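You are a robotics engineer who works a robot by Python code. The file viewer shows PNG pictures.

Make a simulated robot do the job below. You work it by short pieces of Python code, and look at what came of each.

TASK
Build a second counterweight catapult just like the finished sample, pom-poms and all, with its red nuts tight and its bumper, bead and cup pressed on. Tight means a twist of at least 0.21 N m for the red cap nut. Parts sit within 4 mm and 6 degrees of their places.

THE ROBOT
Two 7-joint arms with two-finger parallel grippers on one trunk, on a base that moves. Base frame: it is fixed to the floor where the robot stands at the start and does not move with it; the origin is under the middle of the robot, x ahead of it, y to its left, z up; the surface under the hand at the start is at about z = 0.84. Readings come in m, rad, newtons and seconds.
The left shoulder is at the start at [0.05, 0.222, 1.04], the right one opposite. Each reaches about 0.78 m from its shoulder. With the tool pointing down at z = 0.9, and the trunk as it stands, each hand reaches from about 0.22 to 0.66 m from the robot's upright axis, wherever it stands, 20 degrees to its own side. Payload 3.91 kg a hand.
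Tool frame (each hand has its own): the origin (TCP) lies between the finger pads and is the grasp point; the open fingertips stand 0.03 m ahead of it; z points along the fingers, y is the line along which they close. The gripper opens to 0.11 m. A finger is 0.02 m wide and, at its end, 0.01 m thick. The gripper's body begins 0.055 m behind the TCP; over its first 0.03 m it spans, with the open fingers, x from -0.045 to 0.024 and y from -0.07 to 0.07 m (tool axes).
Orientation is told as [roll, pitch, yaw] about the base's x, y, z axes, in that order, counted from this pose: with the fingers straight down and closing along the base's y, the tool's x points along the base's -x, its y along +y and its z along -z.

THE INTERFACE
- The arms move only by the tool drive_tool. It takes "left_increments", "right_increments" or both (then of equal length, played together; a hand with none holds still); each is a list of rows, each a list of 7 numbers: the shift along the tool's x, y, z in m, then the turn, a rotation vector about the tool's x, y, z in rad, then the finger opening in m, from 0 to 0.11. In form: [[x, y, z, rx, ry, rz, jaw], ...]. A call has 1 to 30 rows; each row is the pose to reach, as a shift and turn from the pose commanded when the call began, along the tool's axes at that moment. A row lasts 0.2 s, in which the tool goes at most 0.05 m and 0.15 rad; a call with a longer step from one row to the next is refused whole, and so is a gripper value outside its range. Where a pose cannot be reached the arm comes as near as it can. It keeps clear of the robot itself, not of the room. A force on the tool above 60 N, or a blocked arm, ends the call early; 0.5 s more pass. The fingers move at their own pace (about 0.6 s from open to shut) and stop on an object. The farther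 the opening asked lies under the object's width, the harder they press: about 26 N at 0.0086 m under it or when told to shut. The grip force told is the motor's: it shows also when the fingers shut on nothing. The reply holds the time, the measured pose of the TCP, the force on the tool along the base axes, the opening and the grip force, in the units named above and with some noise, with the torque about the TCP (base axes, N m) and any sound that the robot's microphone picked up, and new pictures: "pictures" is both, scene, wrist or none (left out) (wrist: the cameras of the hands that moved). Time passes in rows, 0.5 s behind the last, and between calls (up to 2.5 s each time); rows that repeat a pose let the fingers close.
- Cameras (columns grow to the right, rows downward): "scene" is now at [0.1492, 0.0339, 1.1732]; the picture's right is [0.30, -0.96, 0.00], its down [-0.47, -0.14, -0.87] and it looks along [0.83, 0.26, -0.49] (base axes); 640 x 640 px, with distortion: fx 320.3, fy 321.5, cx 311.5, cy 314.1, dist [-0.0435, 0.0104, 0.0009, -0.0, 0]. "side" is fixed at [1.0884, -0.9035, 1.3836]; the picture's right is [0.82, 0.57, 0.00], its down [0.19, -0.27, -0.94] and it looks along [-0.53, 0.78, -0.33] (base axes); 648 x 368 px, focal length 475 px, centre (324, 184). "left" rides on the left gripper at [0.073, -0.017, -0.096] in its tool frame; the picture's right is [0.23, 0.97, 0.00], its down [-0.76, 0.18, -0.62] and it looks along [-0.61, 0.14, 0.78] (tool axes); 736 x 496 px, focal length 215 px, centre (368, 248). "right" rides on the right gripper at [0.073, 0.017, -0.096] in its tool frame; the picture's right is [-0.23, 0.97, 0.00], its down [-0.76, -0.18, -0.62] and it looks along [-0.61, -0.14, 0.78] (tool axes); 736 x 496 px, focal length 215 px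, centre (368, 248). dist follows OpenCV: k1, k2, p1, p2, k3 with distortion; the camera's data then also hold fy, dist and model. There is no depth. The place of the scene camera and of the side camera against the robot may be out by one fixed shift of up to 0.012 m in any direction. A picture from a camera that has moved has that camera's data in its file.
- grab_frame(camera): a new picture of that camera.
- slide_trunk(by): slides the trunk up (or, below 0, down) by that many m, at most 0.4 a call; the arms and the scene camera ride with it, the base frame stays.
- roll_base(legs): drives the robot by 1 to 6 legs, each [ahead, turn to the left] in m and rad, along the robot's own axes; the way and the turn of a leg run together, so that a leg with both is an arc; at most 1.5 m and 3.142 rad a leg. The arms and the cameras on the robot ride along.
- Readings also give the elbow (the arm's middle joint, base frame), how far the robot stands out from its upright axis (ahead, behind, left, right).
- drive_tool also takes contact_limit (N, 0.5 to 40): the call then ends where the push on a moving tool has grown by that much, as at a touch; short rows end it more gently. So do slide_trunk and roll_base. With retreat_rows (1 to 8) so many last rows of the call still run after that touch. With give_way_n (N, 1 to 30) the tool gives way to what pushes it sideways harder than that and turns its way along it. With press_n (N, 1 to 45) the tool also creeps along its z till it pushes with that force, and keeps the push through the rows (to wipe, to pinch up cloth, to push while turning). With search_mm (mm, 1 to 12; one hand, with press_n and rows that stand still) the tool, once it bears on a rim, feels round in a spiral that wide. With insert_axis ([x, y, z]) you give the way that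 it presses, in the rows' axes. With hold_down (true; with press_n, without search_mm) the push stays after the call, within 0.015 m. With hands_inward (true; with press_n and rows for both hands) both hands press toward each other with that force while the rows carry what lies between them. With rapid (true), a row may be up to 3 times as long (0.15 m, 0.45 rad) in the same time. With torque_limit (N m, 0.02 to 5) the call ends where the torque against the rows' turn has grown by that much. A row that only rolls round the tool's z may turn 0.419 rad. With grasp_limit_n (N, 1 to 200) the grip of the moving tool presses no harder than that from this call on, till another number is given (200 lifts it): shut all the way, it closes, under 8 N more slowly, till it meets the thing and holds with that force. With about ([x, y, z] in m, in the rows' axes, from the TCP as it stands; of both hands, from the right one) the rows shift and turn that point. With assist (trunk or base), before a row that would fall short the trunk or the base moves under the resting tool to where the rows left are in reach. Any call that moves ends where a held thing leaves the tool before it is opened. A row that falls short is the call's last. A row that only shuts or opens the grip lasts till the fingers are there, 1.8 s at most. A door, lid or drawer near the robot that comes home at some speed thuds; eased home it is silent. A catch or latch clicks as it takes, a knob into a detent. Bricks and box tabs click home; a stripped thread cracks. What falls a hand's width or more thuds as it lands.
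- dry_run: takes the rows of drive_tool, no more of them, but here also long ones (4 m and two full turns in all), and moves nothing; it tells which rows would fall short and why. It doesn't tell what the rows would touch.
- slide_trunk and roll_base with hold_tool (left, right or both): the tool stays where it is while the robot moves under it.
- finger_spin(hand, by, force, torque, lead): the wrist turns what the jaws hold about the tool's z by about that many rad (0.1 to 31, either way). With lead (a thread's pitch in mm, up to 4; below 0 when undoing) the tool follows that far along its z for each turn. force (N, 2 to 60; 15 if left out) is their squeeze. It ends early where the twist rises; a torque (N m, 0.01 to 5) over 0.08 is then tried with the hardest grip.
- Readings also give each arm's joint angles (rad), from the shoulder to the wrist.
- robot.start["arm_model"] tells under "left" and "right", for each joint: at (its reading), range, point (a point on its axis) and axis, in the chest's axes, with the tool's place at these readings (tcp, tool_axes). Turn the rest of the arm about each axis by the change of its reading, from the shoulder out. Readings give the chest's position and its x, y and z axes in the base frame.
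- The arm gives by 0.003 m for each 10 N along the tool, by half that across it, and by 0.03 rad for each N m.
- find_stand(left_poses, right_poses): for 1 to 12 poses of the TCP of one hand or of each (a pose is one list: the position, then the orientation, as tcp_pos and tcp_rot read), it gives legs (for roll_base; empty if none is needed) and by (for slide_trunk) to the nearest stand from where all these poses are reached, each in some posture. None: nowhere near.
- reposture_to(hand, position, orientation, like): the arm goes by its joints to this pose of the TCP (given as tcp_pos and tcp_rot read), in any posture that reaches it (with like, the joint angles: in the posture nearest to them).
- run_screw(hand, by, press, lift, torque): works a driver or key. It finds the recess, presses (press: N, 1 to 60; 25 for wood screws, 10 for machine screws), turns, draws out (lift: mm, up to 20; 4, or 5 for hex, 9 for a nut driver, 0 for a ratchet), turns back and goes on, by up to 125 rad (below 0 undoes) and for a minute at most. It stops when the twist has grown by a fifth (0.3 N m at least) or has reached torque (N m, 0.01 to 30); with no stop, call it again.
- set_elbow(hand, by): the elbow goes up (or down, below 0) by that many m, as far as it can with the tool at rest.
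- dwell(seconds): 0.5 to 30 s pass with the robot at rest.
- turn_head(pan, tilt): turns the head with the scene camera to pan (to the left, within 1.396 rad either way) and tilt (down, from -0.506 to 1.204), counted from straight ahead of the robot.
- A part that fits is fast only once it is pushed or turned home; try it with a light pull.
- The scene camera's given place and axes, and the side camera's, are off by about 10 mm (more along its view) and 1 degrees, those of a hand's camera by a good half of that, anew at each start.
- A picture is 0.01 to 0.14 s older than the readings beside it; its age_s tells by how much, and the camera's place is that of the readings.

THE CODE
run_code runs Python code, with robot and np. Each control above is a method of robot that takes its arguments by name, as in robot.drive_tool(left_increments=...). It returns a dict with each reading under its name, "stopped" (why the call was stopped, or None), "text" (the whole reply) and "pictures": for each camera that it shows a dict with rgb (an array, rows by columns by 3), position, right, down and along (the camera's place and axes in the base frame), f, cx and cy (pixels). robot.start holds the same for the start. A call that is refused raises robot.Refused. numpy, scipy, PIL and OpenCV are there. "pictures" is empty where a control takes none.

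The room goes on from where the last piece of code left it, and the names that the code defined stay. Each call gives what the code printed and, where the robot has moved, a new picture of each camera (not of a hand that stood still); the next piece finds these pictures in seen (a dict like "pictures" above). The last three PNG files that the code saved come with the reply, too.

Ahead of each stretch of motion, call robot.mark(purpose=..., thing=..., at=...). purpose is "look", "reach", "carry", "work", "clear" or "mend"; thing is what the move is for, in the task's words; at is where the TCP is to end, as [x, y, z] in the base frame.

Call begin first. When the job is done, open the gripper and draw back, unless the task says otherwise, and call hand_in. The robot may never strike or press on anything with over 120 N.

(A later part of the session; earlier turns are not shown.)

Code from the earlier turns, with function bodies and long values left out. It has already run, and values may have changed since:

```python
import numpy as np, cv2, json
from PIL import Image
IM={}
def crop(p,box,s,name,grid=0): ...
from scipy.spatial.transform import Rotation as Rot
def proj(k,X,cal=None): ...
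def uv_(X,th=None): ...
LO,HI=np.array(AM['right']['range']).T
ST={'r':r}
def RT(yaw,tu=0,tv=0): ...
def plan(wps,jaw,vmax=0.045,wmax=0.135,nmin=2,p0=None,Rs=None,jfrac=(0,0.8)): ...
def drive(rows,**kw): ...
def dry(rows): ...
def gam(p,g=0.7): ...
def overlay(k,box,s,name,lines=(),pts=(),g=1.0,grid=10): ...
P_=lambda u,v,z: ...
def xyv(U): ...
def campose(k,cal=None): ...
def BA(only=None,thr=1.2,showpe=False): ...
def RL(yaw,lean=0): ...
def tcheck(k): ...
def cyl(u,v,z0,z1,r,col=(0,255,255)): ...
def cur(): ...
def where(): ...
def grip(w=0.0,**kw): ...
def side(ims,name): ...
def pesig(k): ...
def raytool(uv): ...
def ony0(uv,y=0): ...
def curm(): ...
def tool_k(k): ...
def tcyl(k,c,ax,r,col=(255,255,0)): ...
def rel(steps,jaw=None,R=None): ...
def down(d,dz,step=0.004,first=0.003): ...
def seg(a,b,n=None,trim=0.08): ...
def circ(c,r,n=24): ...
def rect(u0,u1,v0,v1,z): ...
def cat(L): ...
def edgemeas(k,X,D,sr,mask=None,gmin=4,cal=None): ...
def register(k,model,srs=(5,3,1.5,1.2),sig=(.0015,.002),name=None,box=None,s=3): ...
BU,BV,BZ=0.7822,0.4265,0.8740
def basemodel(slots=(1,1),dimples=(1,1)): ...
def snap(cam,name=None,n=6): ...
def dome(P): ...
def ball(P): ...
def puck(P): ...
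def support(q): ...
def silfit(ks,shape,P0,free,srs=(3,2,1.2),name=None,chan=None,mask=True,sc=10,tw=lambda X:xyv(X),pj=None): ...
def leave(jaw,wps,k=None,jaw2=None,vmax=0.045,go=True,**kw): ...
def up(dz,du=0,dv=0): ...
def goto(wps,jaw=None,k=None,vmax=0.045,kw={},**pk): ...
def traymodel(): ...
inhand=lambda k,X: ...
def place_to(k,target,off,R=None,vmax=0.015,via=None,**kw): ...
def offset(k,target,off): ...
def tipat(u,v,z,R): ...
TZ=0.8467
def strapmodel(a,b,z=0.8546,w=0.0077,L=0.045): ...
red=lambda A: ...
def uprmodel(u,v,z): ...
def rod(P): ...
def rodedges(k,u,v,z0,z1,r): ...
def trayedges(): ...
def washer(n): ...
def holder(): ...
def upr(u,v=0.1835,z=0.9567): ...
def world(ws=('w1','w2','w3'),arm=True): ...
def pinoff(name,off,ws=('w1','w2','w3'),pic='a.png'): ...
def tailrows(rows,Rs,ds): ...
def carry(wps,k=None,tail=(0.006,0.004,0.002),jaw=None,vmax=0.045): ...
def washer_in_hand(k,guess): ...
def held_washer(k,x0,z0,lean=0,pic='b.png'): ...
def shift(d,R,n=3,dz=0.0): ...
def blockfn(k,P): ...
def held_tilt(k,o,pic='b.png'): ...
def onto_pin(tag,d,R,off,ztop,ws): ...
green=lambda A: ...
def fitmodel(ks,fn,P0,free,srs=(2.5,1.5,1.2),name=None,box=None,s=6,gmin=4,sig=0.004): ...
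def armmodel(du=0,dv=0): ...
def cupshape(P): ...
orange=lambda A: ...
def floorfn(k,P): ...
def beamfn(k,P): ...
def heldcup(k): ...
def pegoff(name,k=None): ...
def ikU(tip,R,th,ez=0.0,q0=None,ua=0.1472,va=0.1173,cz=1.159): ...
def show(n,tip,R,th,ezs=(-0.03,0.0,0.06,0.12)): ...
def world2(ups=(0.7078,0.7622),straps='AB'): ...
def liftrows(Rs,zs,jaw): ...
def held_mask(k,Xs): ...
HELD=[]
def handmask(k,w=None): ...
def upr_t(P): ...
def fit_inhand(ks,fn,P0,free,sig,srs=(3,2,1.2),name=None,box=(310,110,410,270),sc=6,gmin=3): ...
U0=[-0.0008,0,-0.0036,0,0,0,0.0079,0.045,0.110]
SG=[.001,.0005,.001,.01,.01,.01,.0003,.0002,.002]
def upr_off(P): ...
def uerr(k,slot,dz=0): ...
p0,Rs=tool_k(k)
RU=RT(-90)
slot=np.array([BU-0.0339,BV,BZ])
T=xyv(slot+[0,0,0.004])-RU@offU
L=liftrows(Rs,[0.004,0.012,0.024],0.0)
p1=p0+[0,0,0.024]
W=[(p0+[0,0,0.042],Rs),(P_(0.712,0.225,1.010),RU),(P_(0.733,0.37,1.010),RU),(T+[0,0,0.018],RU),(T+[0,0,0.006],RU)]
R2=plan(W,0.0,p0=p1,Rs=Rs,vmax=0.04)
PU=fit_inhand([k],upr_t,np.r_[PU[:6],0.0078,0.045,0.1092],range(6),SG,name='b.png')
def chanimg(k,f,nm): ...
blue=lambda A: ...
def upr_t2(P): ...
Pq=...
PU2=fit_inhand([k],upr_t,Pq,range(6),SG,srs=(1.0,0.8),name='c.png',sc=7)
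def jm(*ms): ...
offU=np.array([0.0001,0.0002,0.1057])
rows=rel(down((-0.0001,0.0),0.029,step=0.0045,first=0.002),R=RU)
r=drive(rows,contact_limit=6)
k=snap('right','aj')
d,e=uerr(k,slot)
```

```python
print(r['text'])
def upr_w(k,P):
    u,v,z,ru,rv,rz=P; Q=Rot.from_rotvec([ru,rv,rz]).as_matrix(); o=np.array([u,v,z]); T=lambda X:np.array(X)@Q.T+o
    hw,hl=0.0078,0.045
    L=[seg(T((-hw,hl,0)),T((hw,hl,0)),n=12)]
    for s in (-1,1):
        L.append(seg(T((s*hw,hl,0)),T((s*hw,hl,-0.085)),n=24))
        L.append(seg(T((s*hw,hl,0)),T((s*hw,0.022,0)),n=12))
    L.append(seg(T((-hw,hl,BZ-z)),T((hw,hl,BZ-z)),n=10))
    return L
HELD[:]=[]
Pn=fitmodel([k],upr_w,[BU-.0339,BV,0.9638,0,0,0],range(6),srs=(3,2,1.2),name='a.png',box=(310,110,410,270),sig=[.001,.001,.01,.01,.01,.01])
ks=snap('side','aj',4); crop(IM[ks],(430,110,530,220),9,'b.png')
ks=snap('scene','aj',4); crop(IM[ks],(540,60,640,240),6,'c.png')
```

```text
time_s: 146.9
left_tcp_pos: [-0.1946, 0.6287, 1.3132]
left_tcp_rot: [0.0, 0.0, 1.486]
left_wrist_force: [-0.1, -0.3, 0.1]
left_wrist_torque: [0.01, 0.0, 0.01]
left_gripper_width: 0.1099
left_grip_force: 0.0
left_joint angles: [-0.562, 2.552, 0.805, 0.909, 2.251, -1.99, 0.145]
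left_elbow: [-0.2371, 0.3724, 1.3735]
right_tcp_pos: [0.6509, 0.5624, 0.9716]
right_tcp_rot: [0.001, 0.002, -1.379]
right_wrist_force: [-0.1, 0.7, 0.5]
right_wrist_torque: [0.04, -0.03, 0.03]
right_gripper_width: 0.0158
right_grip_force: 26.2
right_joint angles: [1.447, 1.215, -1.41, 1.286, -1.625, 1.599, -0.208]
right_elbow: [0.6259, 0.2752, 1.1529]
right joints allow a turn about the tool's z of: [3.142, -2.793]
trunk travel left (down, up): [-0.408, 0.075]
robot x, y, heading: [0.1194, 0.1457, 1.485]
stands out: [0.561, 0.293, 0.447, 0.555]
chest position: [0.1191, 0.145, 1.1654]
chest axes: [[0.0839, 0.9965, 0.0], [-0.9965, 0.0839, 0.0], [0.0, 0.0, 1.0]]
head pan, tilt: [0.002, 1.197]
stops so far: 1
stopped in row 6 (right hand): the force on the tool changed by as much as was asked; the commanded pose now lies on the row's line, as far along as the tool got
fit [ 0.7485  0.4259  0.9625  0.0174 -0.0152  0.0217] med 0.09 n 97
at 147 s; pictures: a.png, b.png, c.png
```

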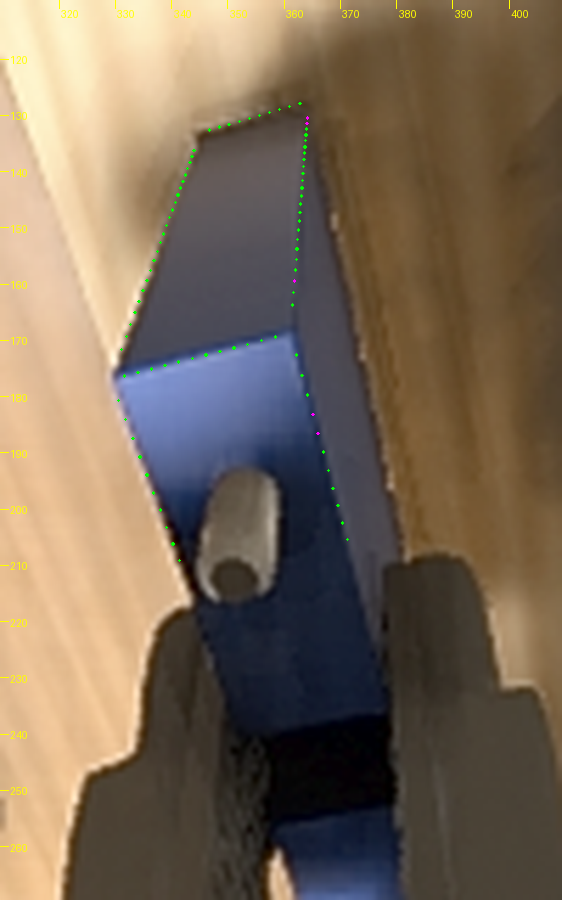

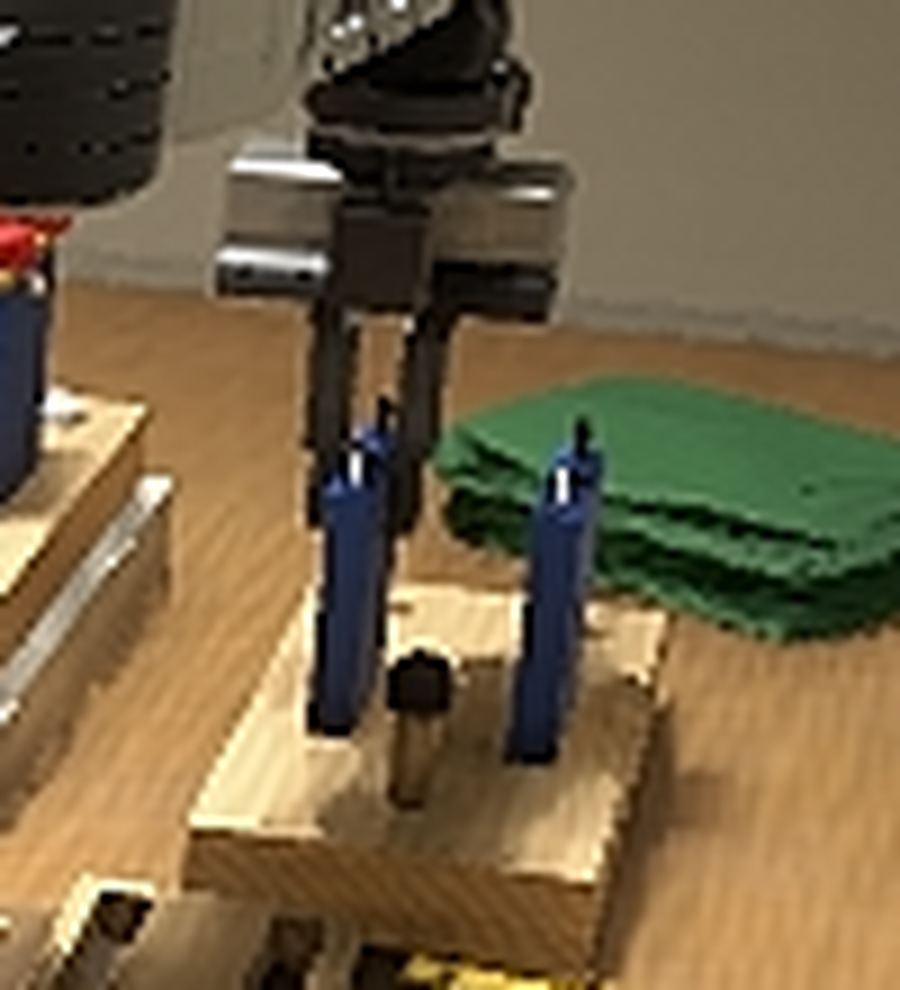

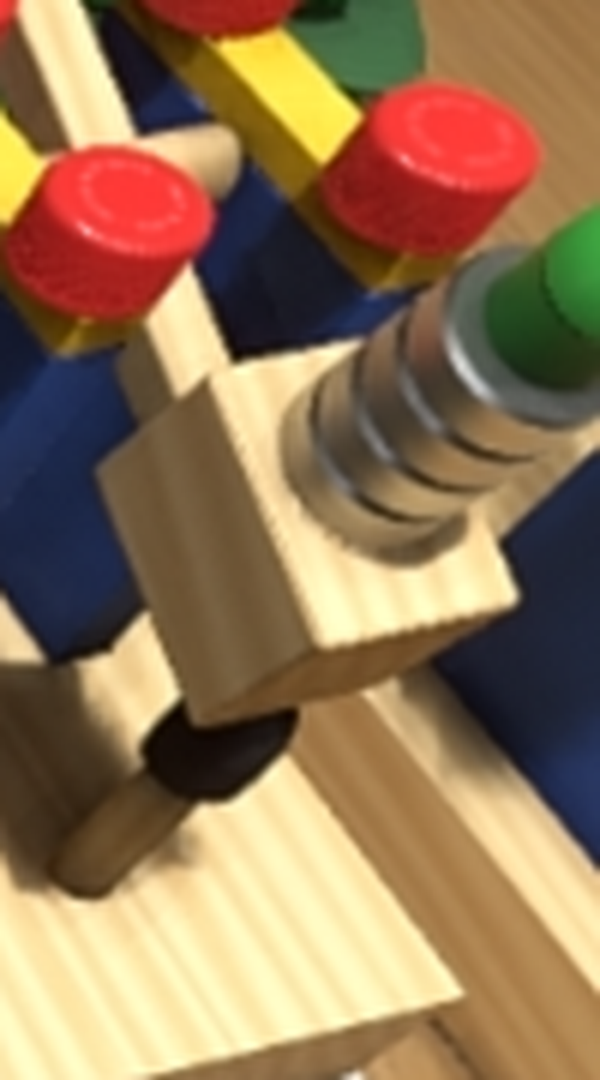

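```python
for tv in (0,-6,-13,-18):
    show(f'arm{tv}',(0.779,-0.143,0.868),RT(-90,0,tv),74)
for tv in (0,7,13): show(f'put{tv}',(0.782,0.363,0.945),RT(-90,0,tv),74)
print(LO,HI)
Ra=RT(-88.7,0,-12)
p0,Rs=tool_k(k)
tipA=np.array([0.7787,-0.143,0.868])
hv=xyv(tipA)-0.03*Ra[:,2]-0.045*Ra[:,2]
W=[(p0+[0,0,0.048],Rs),(P_(0.752,0.37,1.035),RT(-90)),(P_(0.775,0.05,1.03),RT(-90,0,-8)),(hv-0.05*Ra[:,2],Ra),(hv,Ra)]
ST['jaw']=0.032
rows=plan(W,0.062,p0=p0,Rs=Rs,vmax=0.045,jfrac=(0.3,0.7))
for row in rows: print(np.round(uv_(p0+Rs@np.array(row[:3])),4),round(row[6],3))
d=dry(rows)
rows_full=plan(W[:-1]+[(hv+0.045*Ra[:,2],Ra)],0.062,p0=p0,Rs=Rs,vmax=0.045,jfrac=(0.3,0.7)); d=dry(rows_full)
ST['jaw']=0.0
```

```text
arm0     74 ['0.05/2', '0.07/2', '0.15/2', '0.30/2'] d 0.479 [ 0.77  2.26 -2.06  1.37 -0.53  0.79 -1.79]
arm-6    74 ['0.06/2', '0.08/2', '0.15/2', '0.28/2'] d 0.468 [ 0.8   2.28 -1.99  1.43 -0.81  0.78 -1.54]
arm-13   74 ['0.08/2', '0.11/2', '0.18/2', '0.29/2'] d 0.457 [ 0.79  2.28 -1.94  1.5  -1.07  0.81 -1.3 ]
arm-18   74 ['0.10/2', '0.13/2', '0.20/2', '0.31/2'] d 0.45 [ 0.77  2.26 -1.9   1.53 -1.21  0.83 -1.15]
put0     74 ['0.30/6', '0.42/6', '-0.07/3', '-0.56/3'] d 0.483 [ 2.55  1.01 -3.12  1.35 -0.91  1.12 -0.48]
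put7     74 ['0.42/6', '0.53/6', '-0.31/3', '-0.67/3'] d 0.469 [ 2.7   1.07 -3.24  1.43 -0.91  1.01 -0.5 ]
put13    74 ['0.60/6', '0.63/6', '-0.59/3', '-0.80/3'] d 0.458 [ 2.83  1.09 -3.36  1.49 -0.88  0.91 -0.54]
[-1.1519 -0.4014 -2.5656  0.0349 -2.8623 -2.0071 -3.002 ] [2.9671 2.5656 2.5656 2.5133 2.8623 2.0071 3.002 ]
[0.748  0.4262 0.9859] 0.032
[0.748  0.4262 1.0191] 0.032
[0.7508 0.3862 1.0338] 0.032
[0.7541 0.3421 1.035 ] 0.032
[0.7575 0.298  1.0348] 0.032
[0.7611 0.2538 1.0344] 0.032
[0.7647 0.2097 1.0338] 0.04
[0.7681 0.1656 1.033 ] 0.045
[0.7711 0.1214 1.032 ] 0.049
[0.7737 0.0773 1.0308] 0.054
[0.7756 0.0331 1.0292] 0.062
[ 0.7769 -0.0109  1.0247] 0.062
[ 0.7778 -0.0545  1.0171] 0.062
[ 0.7785 -0.0968  1.0042] 0.062
[ 0.7787 -0.1225  0.9764] 0.062
[ 0.7787 -0.1267  0.9517] 0.062
[ 0.7787 -0.1274  0.9414] 0.062
dry: 17 every row is in reach
dry: 18 every row is in reach
at 147 s; pictures: scene, side
```

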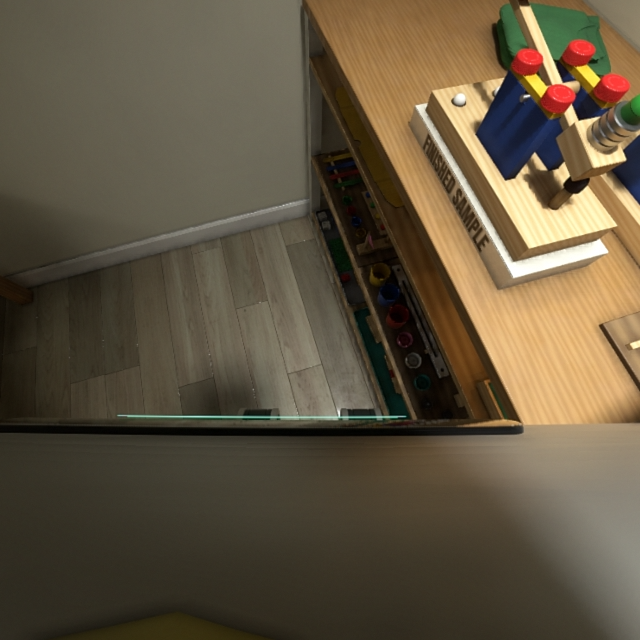

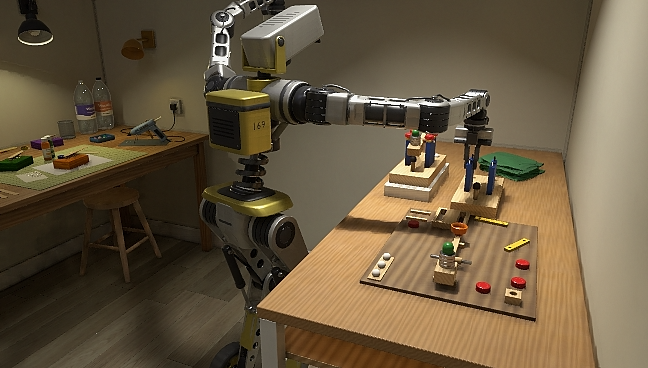

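```python
robot.mark(purpose="clear",thing="second blue upright",at=list(map(float,p0)))
r=grip(0.032)
k1=snap('right','ak')
robot.mark(purpose="reach",thing="catapult arm",at=list(map(float,hv+0.045*Ra[:,2])))
r=drive(rows)
k=snap('right','al'); where()
Image.fromarray(IM[k]['rgb']).resize((1472,992),Image.LANCZOS).save('a.png')
```

```text
t 147.4 stop None U [0.7482 0.4247 0.9712] rpy [  0.06   0.11 -90.11] F [ 0.8 -0.3 -0.8] T [ 0.   -0.03  0.03] w 0.0317 g 0.0
   q [1.447, 1.218, -1.41, 1.292, -1.625, 1.599, -0.206] elb [0.67  0.145 1.154] chest z 1.1654
   >> right joints allow a turn about the tool's z of: [3.142, -2.793]
   >> stops so far: 1
t 151.2 stop None U [ 0.7758 -0.1275  0.9387] rpy [ -0.17 -11.75 -88.85] F [ 0.5  0.3 -0.1] T [ 0.01 -0.01  0.02] w 0.0621 g 0.1
   q [1.485, 2.484, -1.726, 1.536, -1.691, 1.438, -1.225] elb [ 0.501 -0.163  1.18 ] chest z 1.1654
   >> right joints allow a turn about the tool's z of: [4.538, -1.745]
   >> stops so far: 1
true tcp [ 0.7754 -0.1297  0.9403] tip [ 0.7753 -0.1358  0.911 ] rpy [ -0.32 -11.84 -88.82]
at 151 s; pictures: scene, right, side, a.png
```

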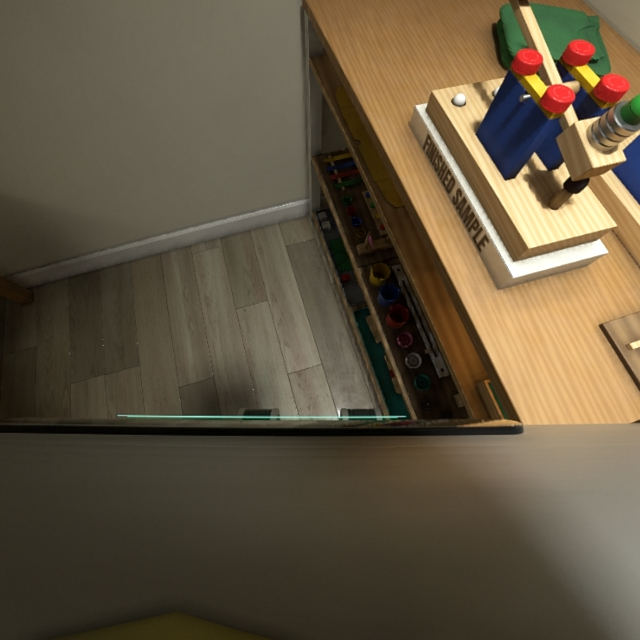

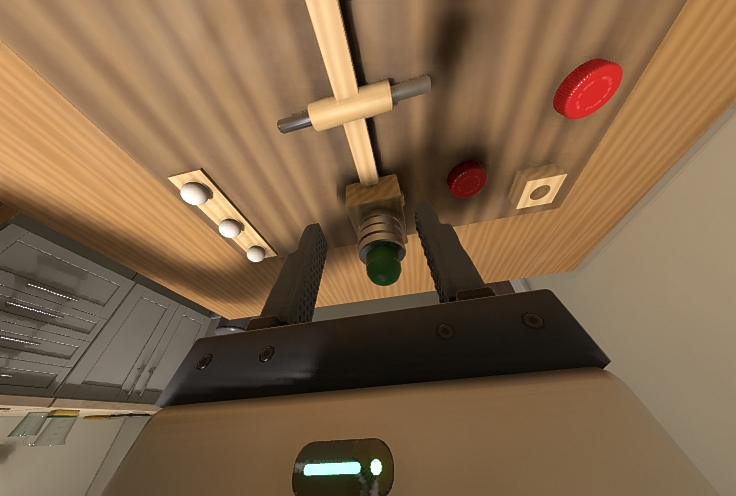

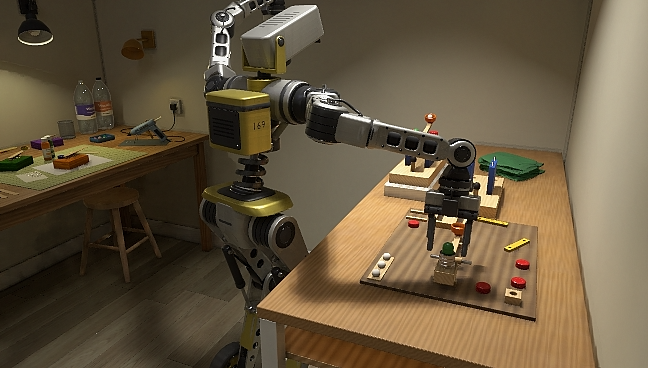

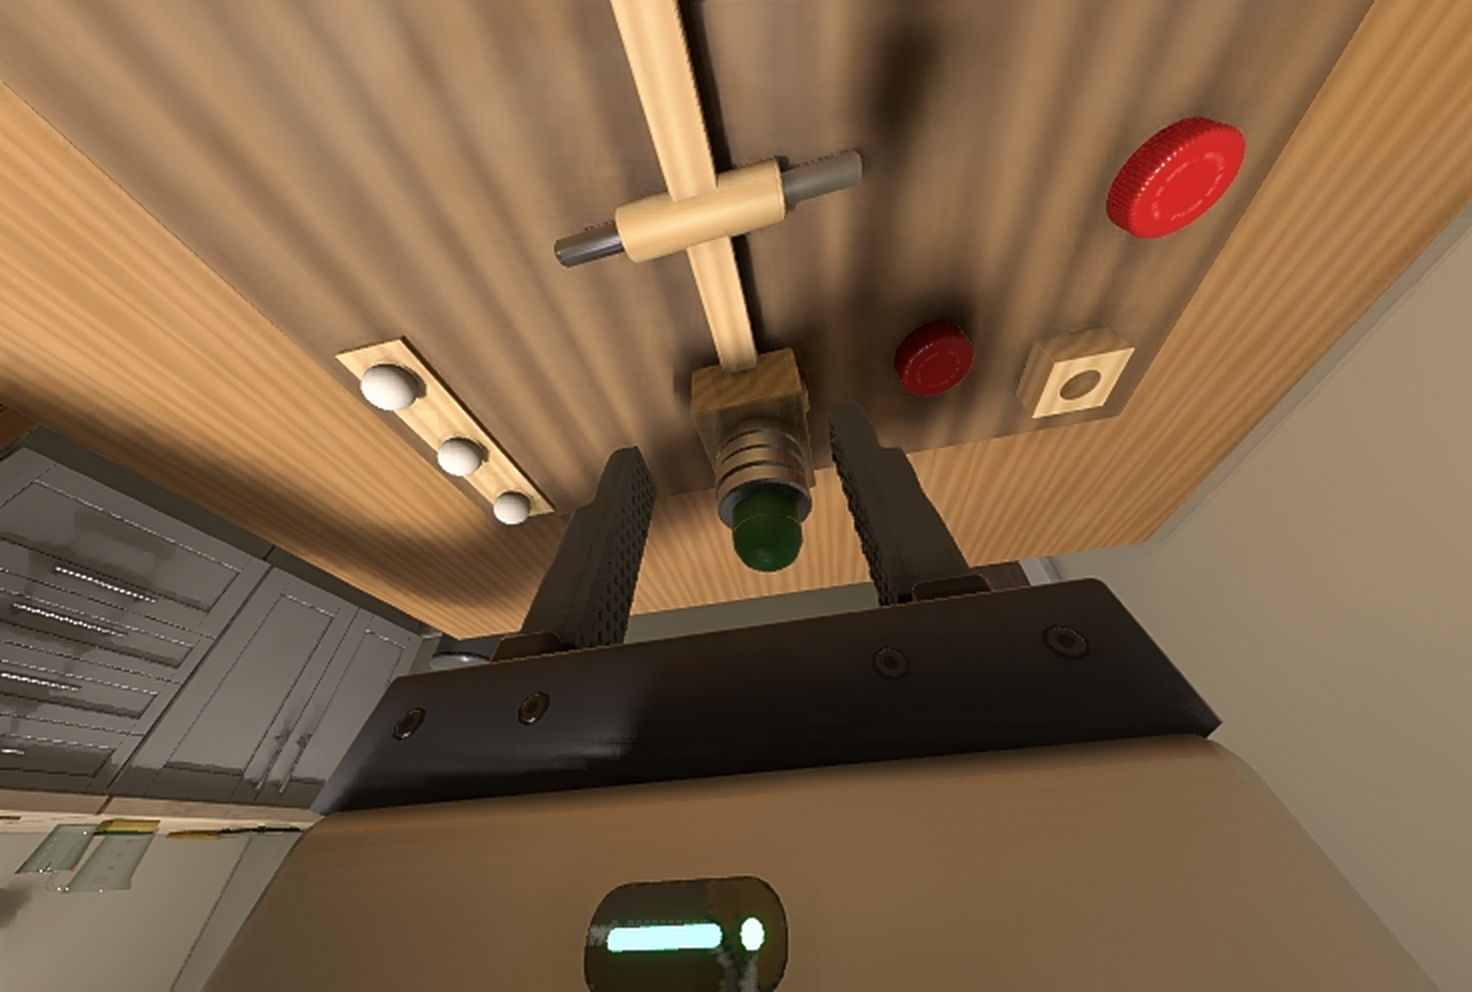

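```python
print(list(IM.keys()))
register(k,cat(trayedges()),sig=(.002,.002),name='a.png',box=(0,0,736,330),s=2)
d=offset(k,uv_(hv),np.zeros(3))
```

```text
['scene0', 'left0', 'right0', 'side0', 'scene1', 'scene2', 'scene3', 'left3', 'right3', 'side3', 'right_a', 'scene4', 'right_b', 'left_b', 'right_c', 'right_d', 'right_e', 'right_f', 'right_g', 'right_h', 'right_h2', 'right_i', 'right_j', 'right_k', 'right_k2', 'right_k3', 'right_k4', 'right_k5', 'scene_k5', 'right_l', 'scene_l', 'right_m', 'right_n', 'right_o', 'right_o2', 'right_o3', 'right_p', 'right_q', 'right_q2', 'right_q3', 'right_q4', 'right_r', 'right_s', 'right_s2', 'right_s3', 'right_s4', 'right_t', 'right_u', 'right_u2', 'right_u4', 'right_v', 'right_w', 'right_w2', 'right_w3', 'right_w4', 'right_x', 'right_y', 'right_y2', 'right_y3', 'right_y4', 'right_z', 'side_z', 'scene_scene_aa', 'side_side_aa', 'right_aa', 'right_ab', 'right_ac', 'right_ad', 'right_ae', 'right_af', 'right_ag', 'right_ah', 'right_ai', 'right_ae_b', 'right_ad_b', 'right_ai_b', 'right_aj', 'side_aj', 'scene_aj', 'right_ak', 'right_al']
reg right_al n 36 med px 0.08 inl 0.97 shift [-0.8  0.7 -2.3] [-0.01  0.04  0.01]
offset mm [-4.1 -1.5 -3.3] rpy [ -0.36 -11.86 -88.8 ]
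at 151 s; pictures: a.png
```

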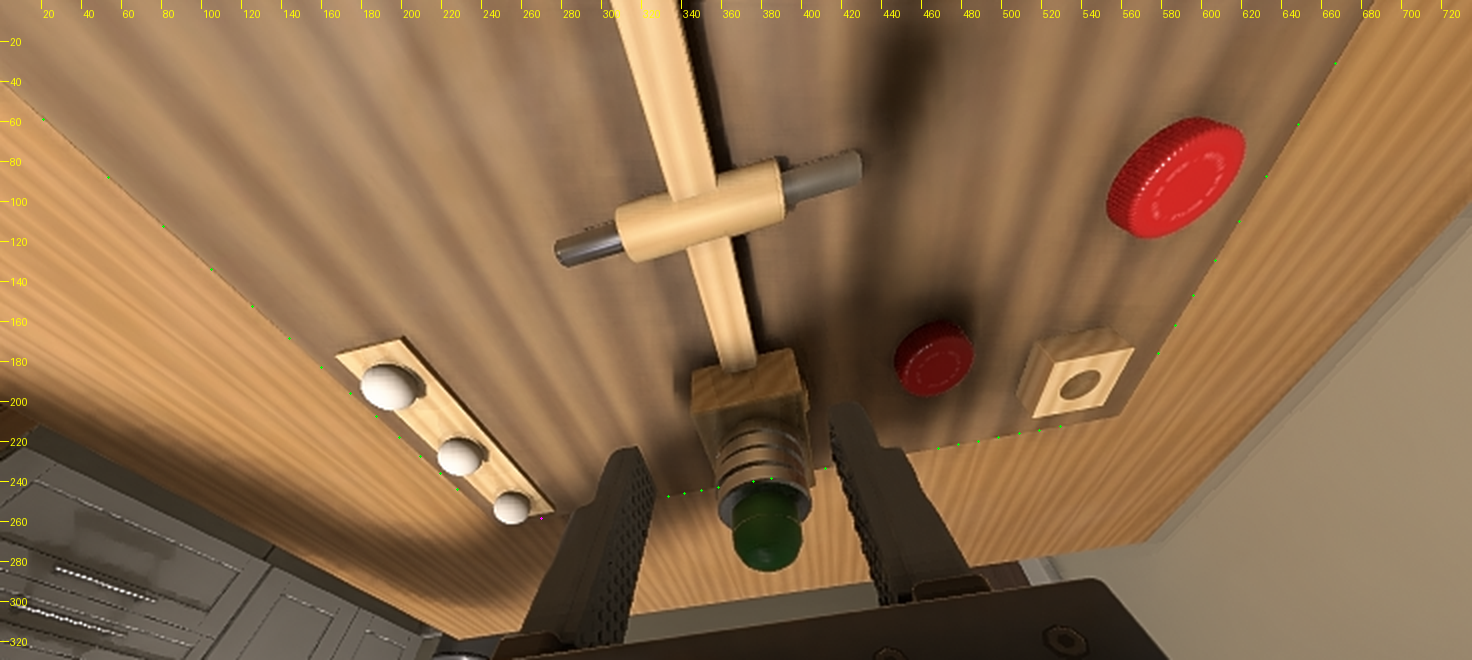

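```python
def cylsil(C,a,b,r,n=8,sides=(-1,1),trim=.08):
    "silhouette lines of a cylinder a-b seen from C"
    a=np.array(a,float); b=np.array(b,float); d=(b-a)/np.linalg.norm(b-a); w=(C-a)-((C-a)@d)*d; D=np.linalg.norm(w); w/=D; t=np.cross(d,w)
    c=r/D; s=np.sqrt(1-c*c); return [seg(a+r*(c*w+e*s*t),b+r*(c*w+e*s*t),n=n,trim=trim) for e in sides]
def arc3(c,e1,e2,r,a0,a1,n=8):
    t=np.radians(np.linspace(a0,a1,n))[:,None]; return c+r*(np.cos(t)*e1+np.sin(t)*e2),-np.sin(t)*e1+np.cos(t)*e2
# P: 0-2 axle centre, 3-5 rotvec, 6 beam top h, 7 beam hw, 8 hub r, 9 hub hl, 10 axle r, 11 axle hl, 12 block face s, 13 block top h, 14 block hw, 15 block bottom h
def arm_lines(C,P,R0=np.eye(3),beamL=0.07,block=True):
    o=np.array(P[:3]); Q=Rot.from_rotvec(P[3:6]).as_matrix()@R0; T=lambda X:np.array(X)@Q.T+o
    hb,bw,hr,hl,ar,al,s0,ht,kw,hb0=P[6:16]; L=[]
    for s in (-1,1):
        L+=[seg(T((s*bw,0.010,hb)),T((s*bw,beamL,hb)),n=14),seg(T((s*bw,-0.016,hb)),T((s*bw,-s0+.002,hb)),n=8)]
        L+=cylsil(C,T((s*.009,0,0)),T((s*hl,0,0)),hr,6)+cylsil(C,T((s*(hl+.003),0,0)),T((s*(al-.001),0,0)),ar,7)
        c=Q.T@(C-o); a=np.degrees(np.arctan2(c[2],c[1]))
        L+=[arc3(T((s*hl,0,0)),Q[:,1],Q[:,2],hr,a-55,a+55,7),arc3(T((s*al,0,0)),Q[:,1],Q[:,2],ar,a-45,a+45,5)]
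        if block: L+=[seg(T((s*kw,-s0,ht)),T((s*kw,-s0,hb0)),n=7),seg(T((s*.009,-s0,hb0)),T((s*kw,-s0,hb0)),n=4)]
    if block: L+=[seg(T((-kw,-s0,ht)),T((kw,-s0,ht)),n=12)]
    return L
armw=lambda k,P:arm_lines(uv_(campose(k)[0]),P)
A0=np.array([0.7772,-0.079,0.866,0,0,0.023,0.002,0.007,0.00775,0.02425,0.00385,0.046,0.0533,0.021,0.02075,-0.0055])
SGA=np.array([.003,.003,.002,.004,.004,.02,.002,.0003,.0005,.001,.0005,.002,.002,.002,.0005,.002])
PA=fitmodel([k],armw,A0,range(16),srs=(4,2.5,1.5,1.2),name='a.png',box=(260,20,450,220),sig=SGA)
ims=[]
for kk in ['right_w','right_y','right_x','right_u','right_v']:
    print(kk,uv_(campose(kk)[0]))
    ims.append(np.array(Image.fromarray(IM[kk]['rgb'][:330]).resize((736,330))))
ims.append(np.zeros_like(ims[0]))
Image.fromarray(np.vstack([np.hstack(ims[i:i+2]) for i in (0,2,4)])).save('b.png')
```

```text
fit [ 0.7779 -0.0778  0.8655 -0.0011 -0.0021  0.0269  0.0046  0.0068  0.0074  0.0239  0.0038  0.046   0.0546  0.0216  0.0207 -0.0061] med 0.14 n 157
right_w [ 0.7015 -0.0765  0.9715]
right_y [0.7636 0.009  0.979 ]
right_x [0.7641 0.0045 1.0188]
right_u [0.9823 0.1544 0.9864]
right_v [ 0.7051 -0.0747  1.0131]
at 151 s; pictures: a.png, b.png
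```

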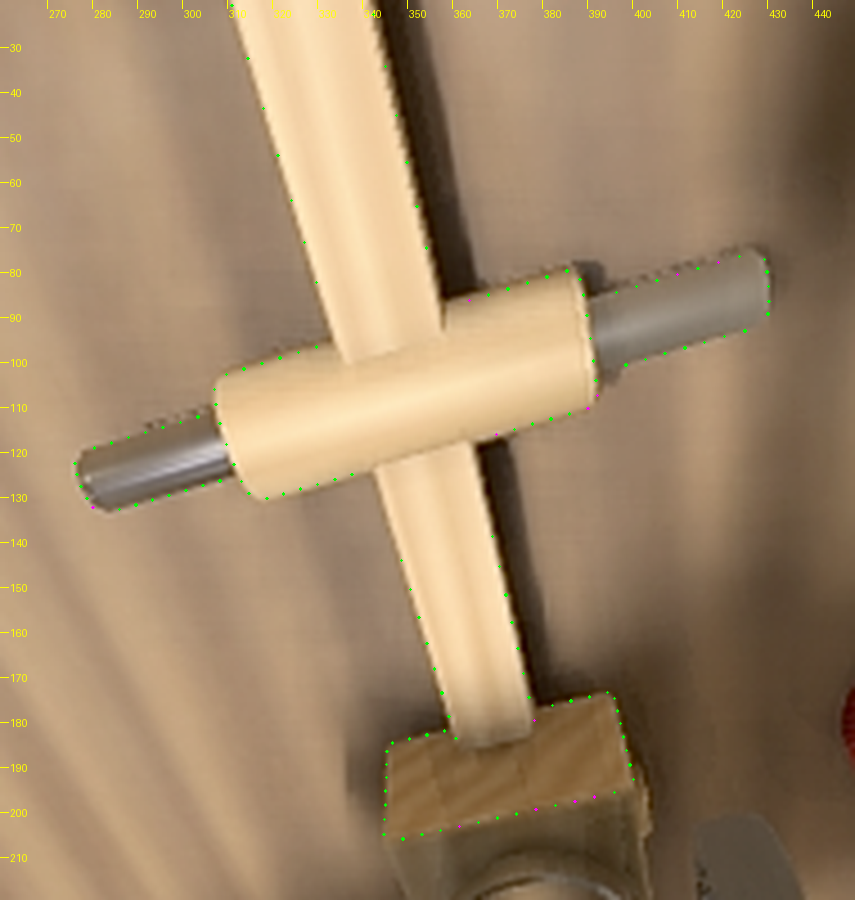

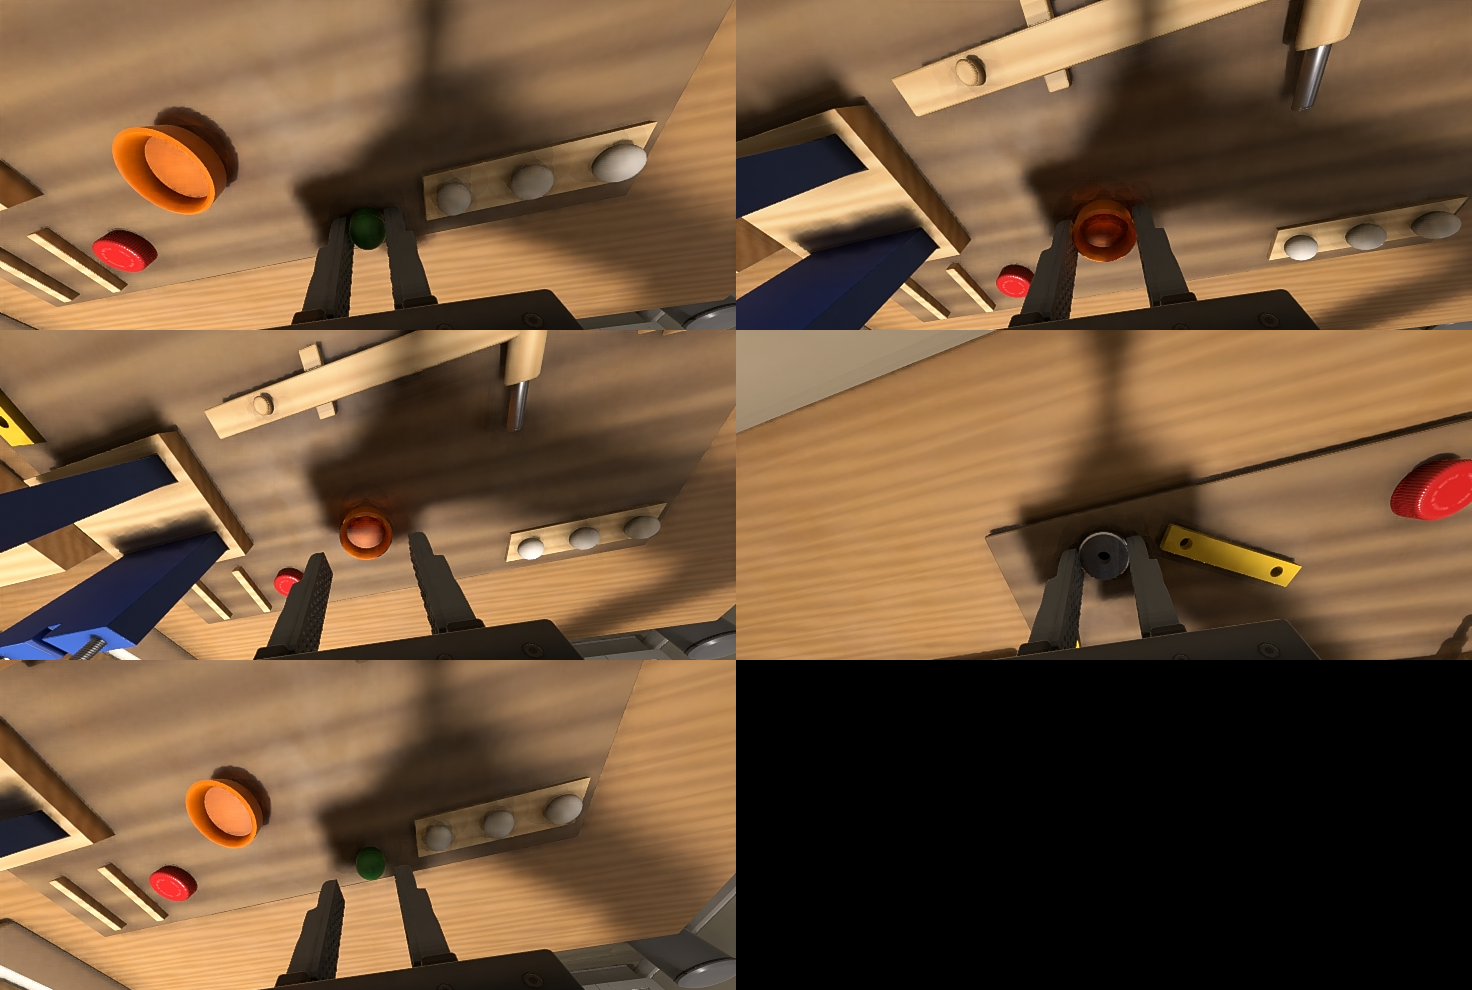

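```python
c=xyv((0.780,-0.16,0.87)); T=[]
for kk in IM:
    if kk.endswith('_b') and len(kk)>8: continue
    try:
        C,R=campose(kk)
    except Exception as e: continue
    if (c-C)@R[:,2]<0.03: continue
    q=proj(kk,c); H,W_=IM[kk]['rgb'].shape[:2]
    if 20<q[0]<W_-20 and 20<q[1]<(300 if kk.startswith('right') else H-20):
        D=np.linalg.norm(c-C); print(kk,np.round(q),np.round(uv_(C),3),round(D,3))
```

```text
scene0 [421. 300.] [0.152 0.    1.184] 0.72
left0 [193. 242.] [0.441 0.261 1.289] 0.684
right0 [422. 290.] [ 0.369 -0.114  1.2  ] 0.529
side0 [445. 273.] [ 0.905 -1.099  1.39 ] 1.081
scene3 [313.  45.] [ 0.107 -0.028  1.239] 0.779
left3 [219. 217.] [0.443 0.262 1.408] 0.762
right3 [414. 256.] [ 0.368 -0.114  1.319] 0.611
side3 [445. 273.] [ 0.905 -1.099  1.39 ] 1.081
right_b [338. 285.] [0.627 0.31  1.294] 0.651
right_c [446. 237.] [0.851 0.083 1.163] 0.387
right_d [410. 299.] [ 0.966 -0.208  1.074] 0.28
right_i [480.  74.] [ 0.778 -0.103  1.009] 0.151
right_j [511.  89.] [ 0.783 -0.105  0.971] 0.115
right_n [371. 170.] [ 0.883 -0.172  1.044] 0.202
right_o [371. 171.] [ 0.879 -0.171  1.037] 0.195
right_o2 [372. 173.] [ 0.883 -0.172  1.038] 0.197
right_o3 [374. 205.] [ 0.883 -0.172  0.995] 0.163
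right_q2 [378. 187.] [ 0.86  -0.167  1.058] 0.204
right_q3 [375. 187.] [ 0.859 -0.17   1.057] 0.204
right_q4 [374. 204.] [ 0.858 -0.172  1.022] 0.171
right_r [506. 285.] [ 0.959 -0.069  1.004] 0.242
right_s2 [375. 182.] [ 0.855 -0.169  1.059] 0.204
right_s3 [372. 183.] [ 0.855 -0.172  1.057] 0.202
right_s4 [372. 196.] [ 0.855 -0.173  1.03 ] 0.177
right_u2 [375. 200.] [ 0.83  -0.173  1.071] 0.208
right_u4 [373. 206.] [ 0.83  -0.175  1.051] 0.188
right_w2 [371. 184.] [ 0.857 -0.173  1.058] 0.203
right_w3 [371. 190.] [ 0.856 -0.174  1.045] 0.192
right_w4 [369. 187.] [ 0.854 -0.174  1.049] 0.194
right_y2 [711. 130.] [0.853 0.036 1.015] 0.255
side_z [445. 273.] [ 0.905 -1.099  1.39 ] 1.081
side_side_aa [445. 273.] [ 0.905 -1.099  1.39 ] 1.081
side_aj [445. 273.] [ 0.905 -1.099  1.39 ] 1.081
right_al [378. 213.] [ 0.791 -0.034  1.012] 0.19
at 151 s; pictures: none, as the robot has not moved
```

```python
T=[]
for kk,hw in [('right_o3',55),('right_d',35),('right_i',90),('right_j',110),('right_c',30),('right_r',45)]:
    q=np.round(proj(kk,c)).astype(int); box=(q[0]-hw,q[1]-hw,q[0]+hw,q[1]+hw)
    g=lambda t:xyv(np.array(t))
    L=[g([(0.7797+s*.0207,-0.1324,0.887),(0.7812+s*.0207,-0.188,0.887),(0.7812+s*.0207,-0.188,0.8595),(0.7797+s*.0207,-0.1324,0.8595),(0.7797+s*.0207,-0.1324,0.887)]) for s in (1,)]
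    T.append(np.array(overlay(kk,box,240/hw,None,lines=L,g=.7,grid=20).resize((480,480))))
Image.fromarray(np.vstack([np.hstack(T[:3]),np.hstack(T[3:])])).save('a.png')
crop(gam(IM[k],.6),(330,160,430,260),9,'b.png',10)
```

```text
at 151 s; pictures: a.png, b.png
```

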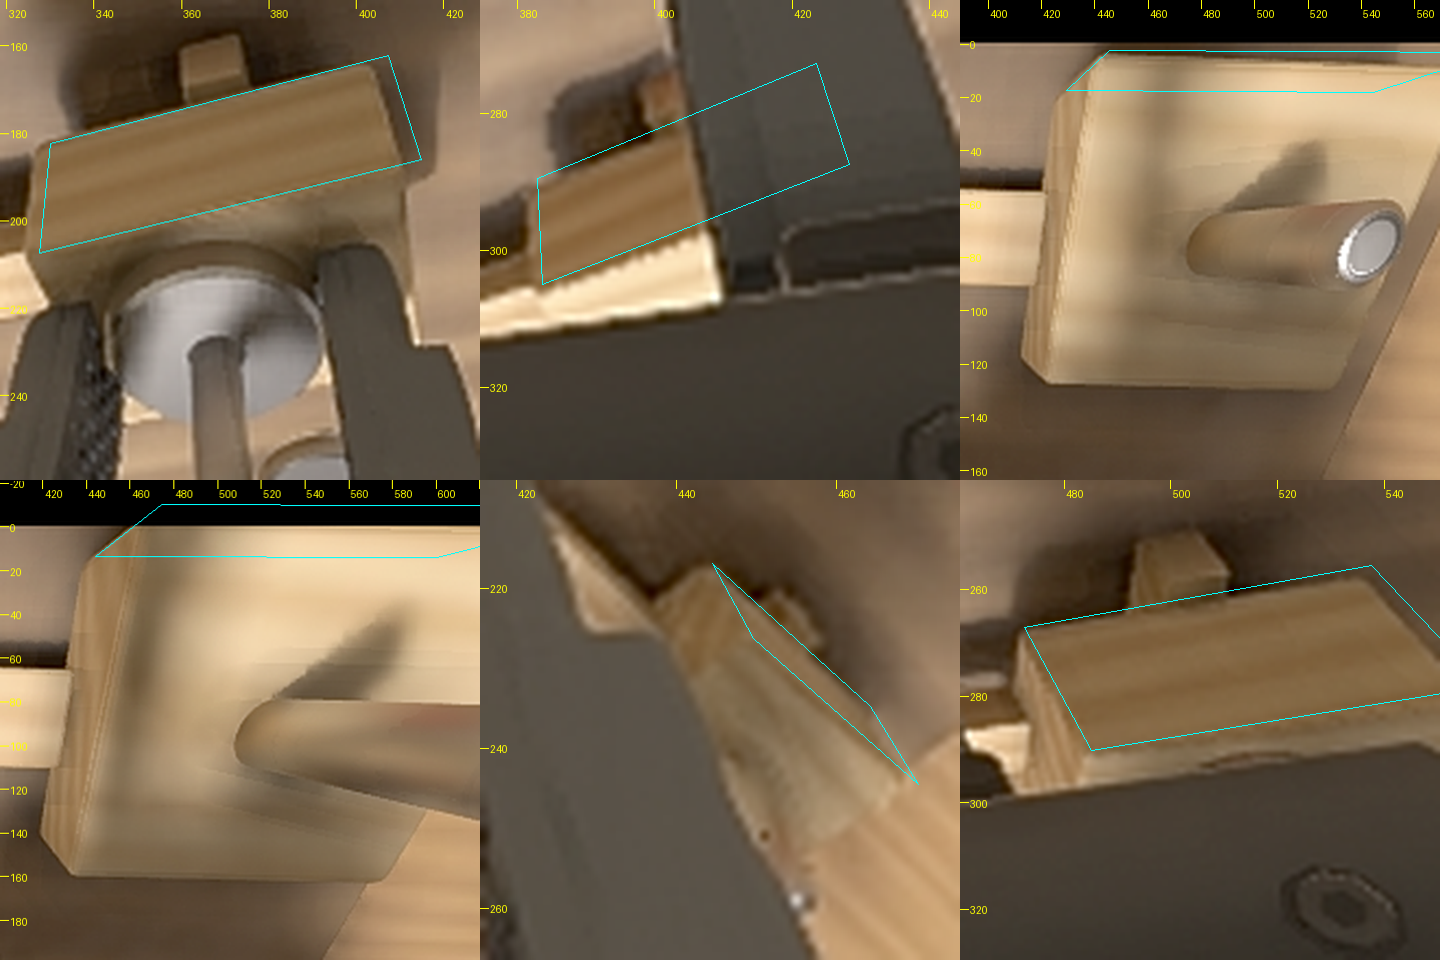

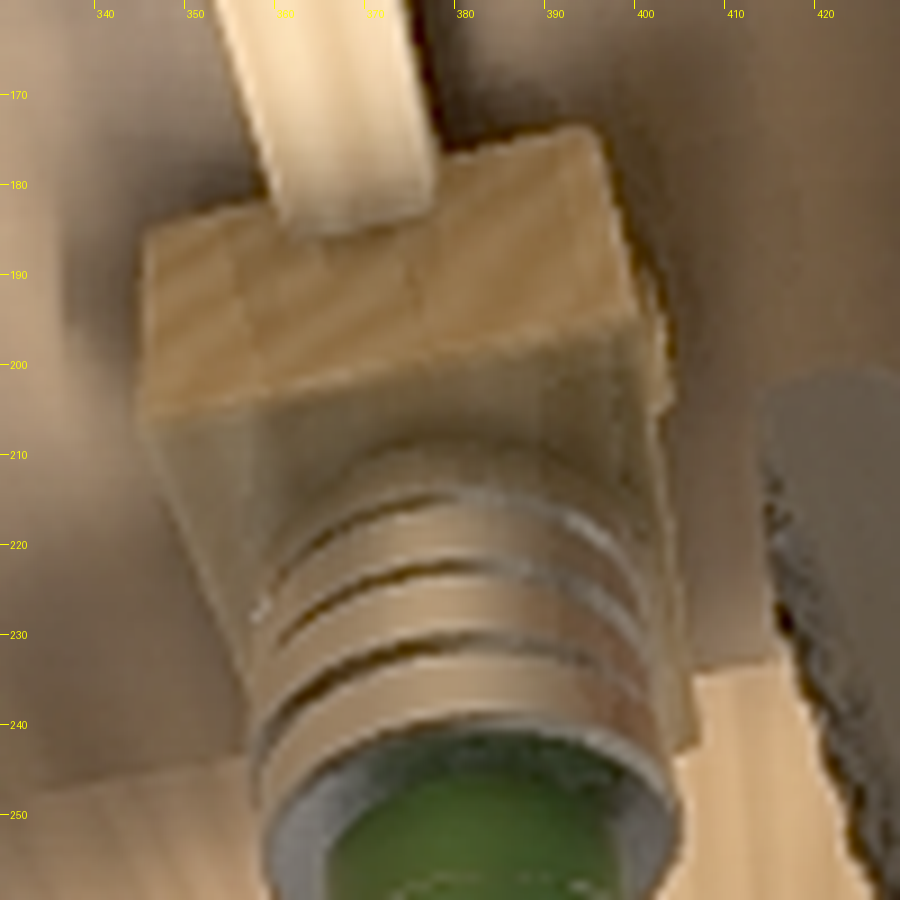

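```python
QA=Rot.from_rotvec([0,0,PA[5]]).as_matrix()
tipA=PA[:3]+QA@np.array([0,-0.066,0]); tipA[2]=0.8662
Ra=RT(-90+np.degrees(PA[5]),0,-12); TA=xyv(tipA)-0.032*Ra[:,2]; print(uv_(TA))
r=goto([(TA-0.02*Ra[:,2],Ra),(TA,Ra)],0.062,k=k,vmax=0.016)
k=snap('right','am'); register(k,cat(trayedges()),sig=(.002,.002))
d=offset(k,uv_(TA),np.zeros(3))
PA2=fitmodel([k,'right_al'],armw,PA,range(16),srs=(4,2.5,1.5,1.2),name='a.png',box=(220,0,470,260),sig=SGA)
```

```text
[ 0.7797 -0.1372  0.8975]
dry: 5 every row is in reach
t 152.4 stop None U [ 0.7773 -0.137   0.8989] rpy [ -0.29 -11.75 -88.85] F [ 0.2 -0.7 -0.2] T [ 0.04 -0.01  0.  ] w 0.0621 g 0.1
   q [1.559, 2.464, -1.843, 1.475, -1.735, 1.36, -1.243] elb [ 0.507 -0.158  1.167] chest z 1.1666
   >> right joints allow a turn about the tool's z of: [4.712, -1.745]
   >> stops so far: 1
reg right_am n 28 med px 0.09 inl 0.89 shift [-1.1  0.3 -1.2] [-0.01  0.03  0.02]
offset mm [-3.2 -0.4  2.2] rpy [ -0.37 -11.8  -88.83]
fit [ 0.778  -0.0778  0.8657 -0.0159 -0.0055  0.029   0.005   0.0067  0.0075  0.0238  0.0039  0.0458  0.0536  0.0234  0.0204 -0.0056] med 0.17 n 289
at 152 s; pictures: scene, right, side, a.png
```

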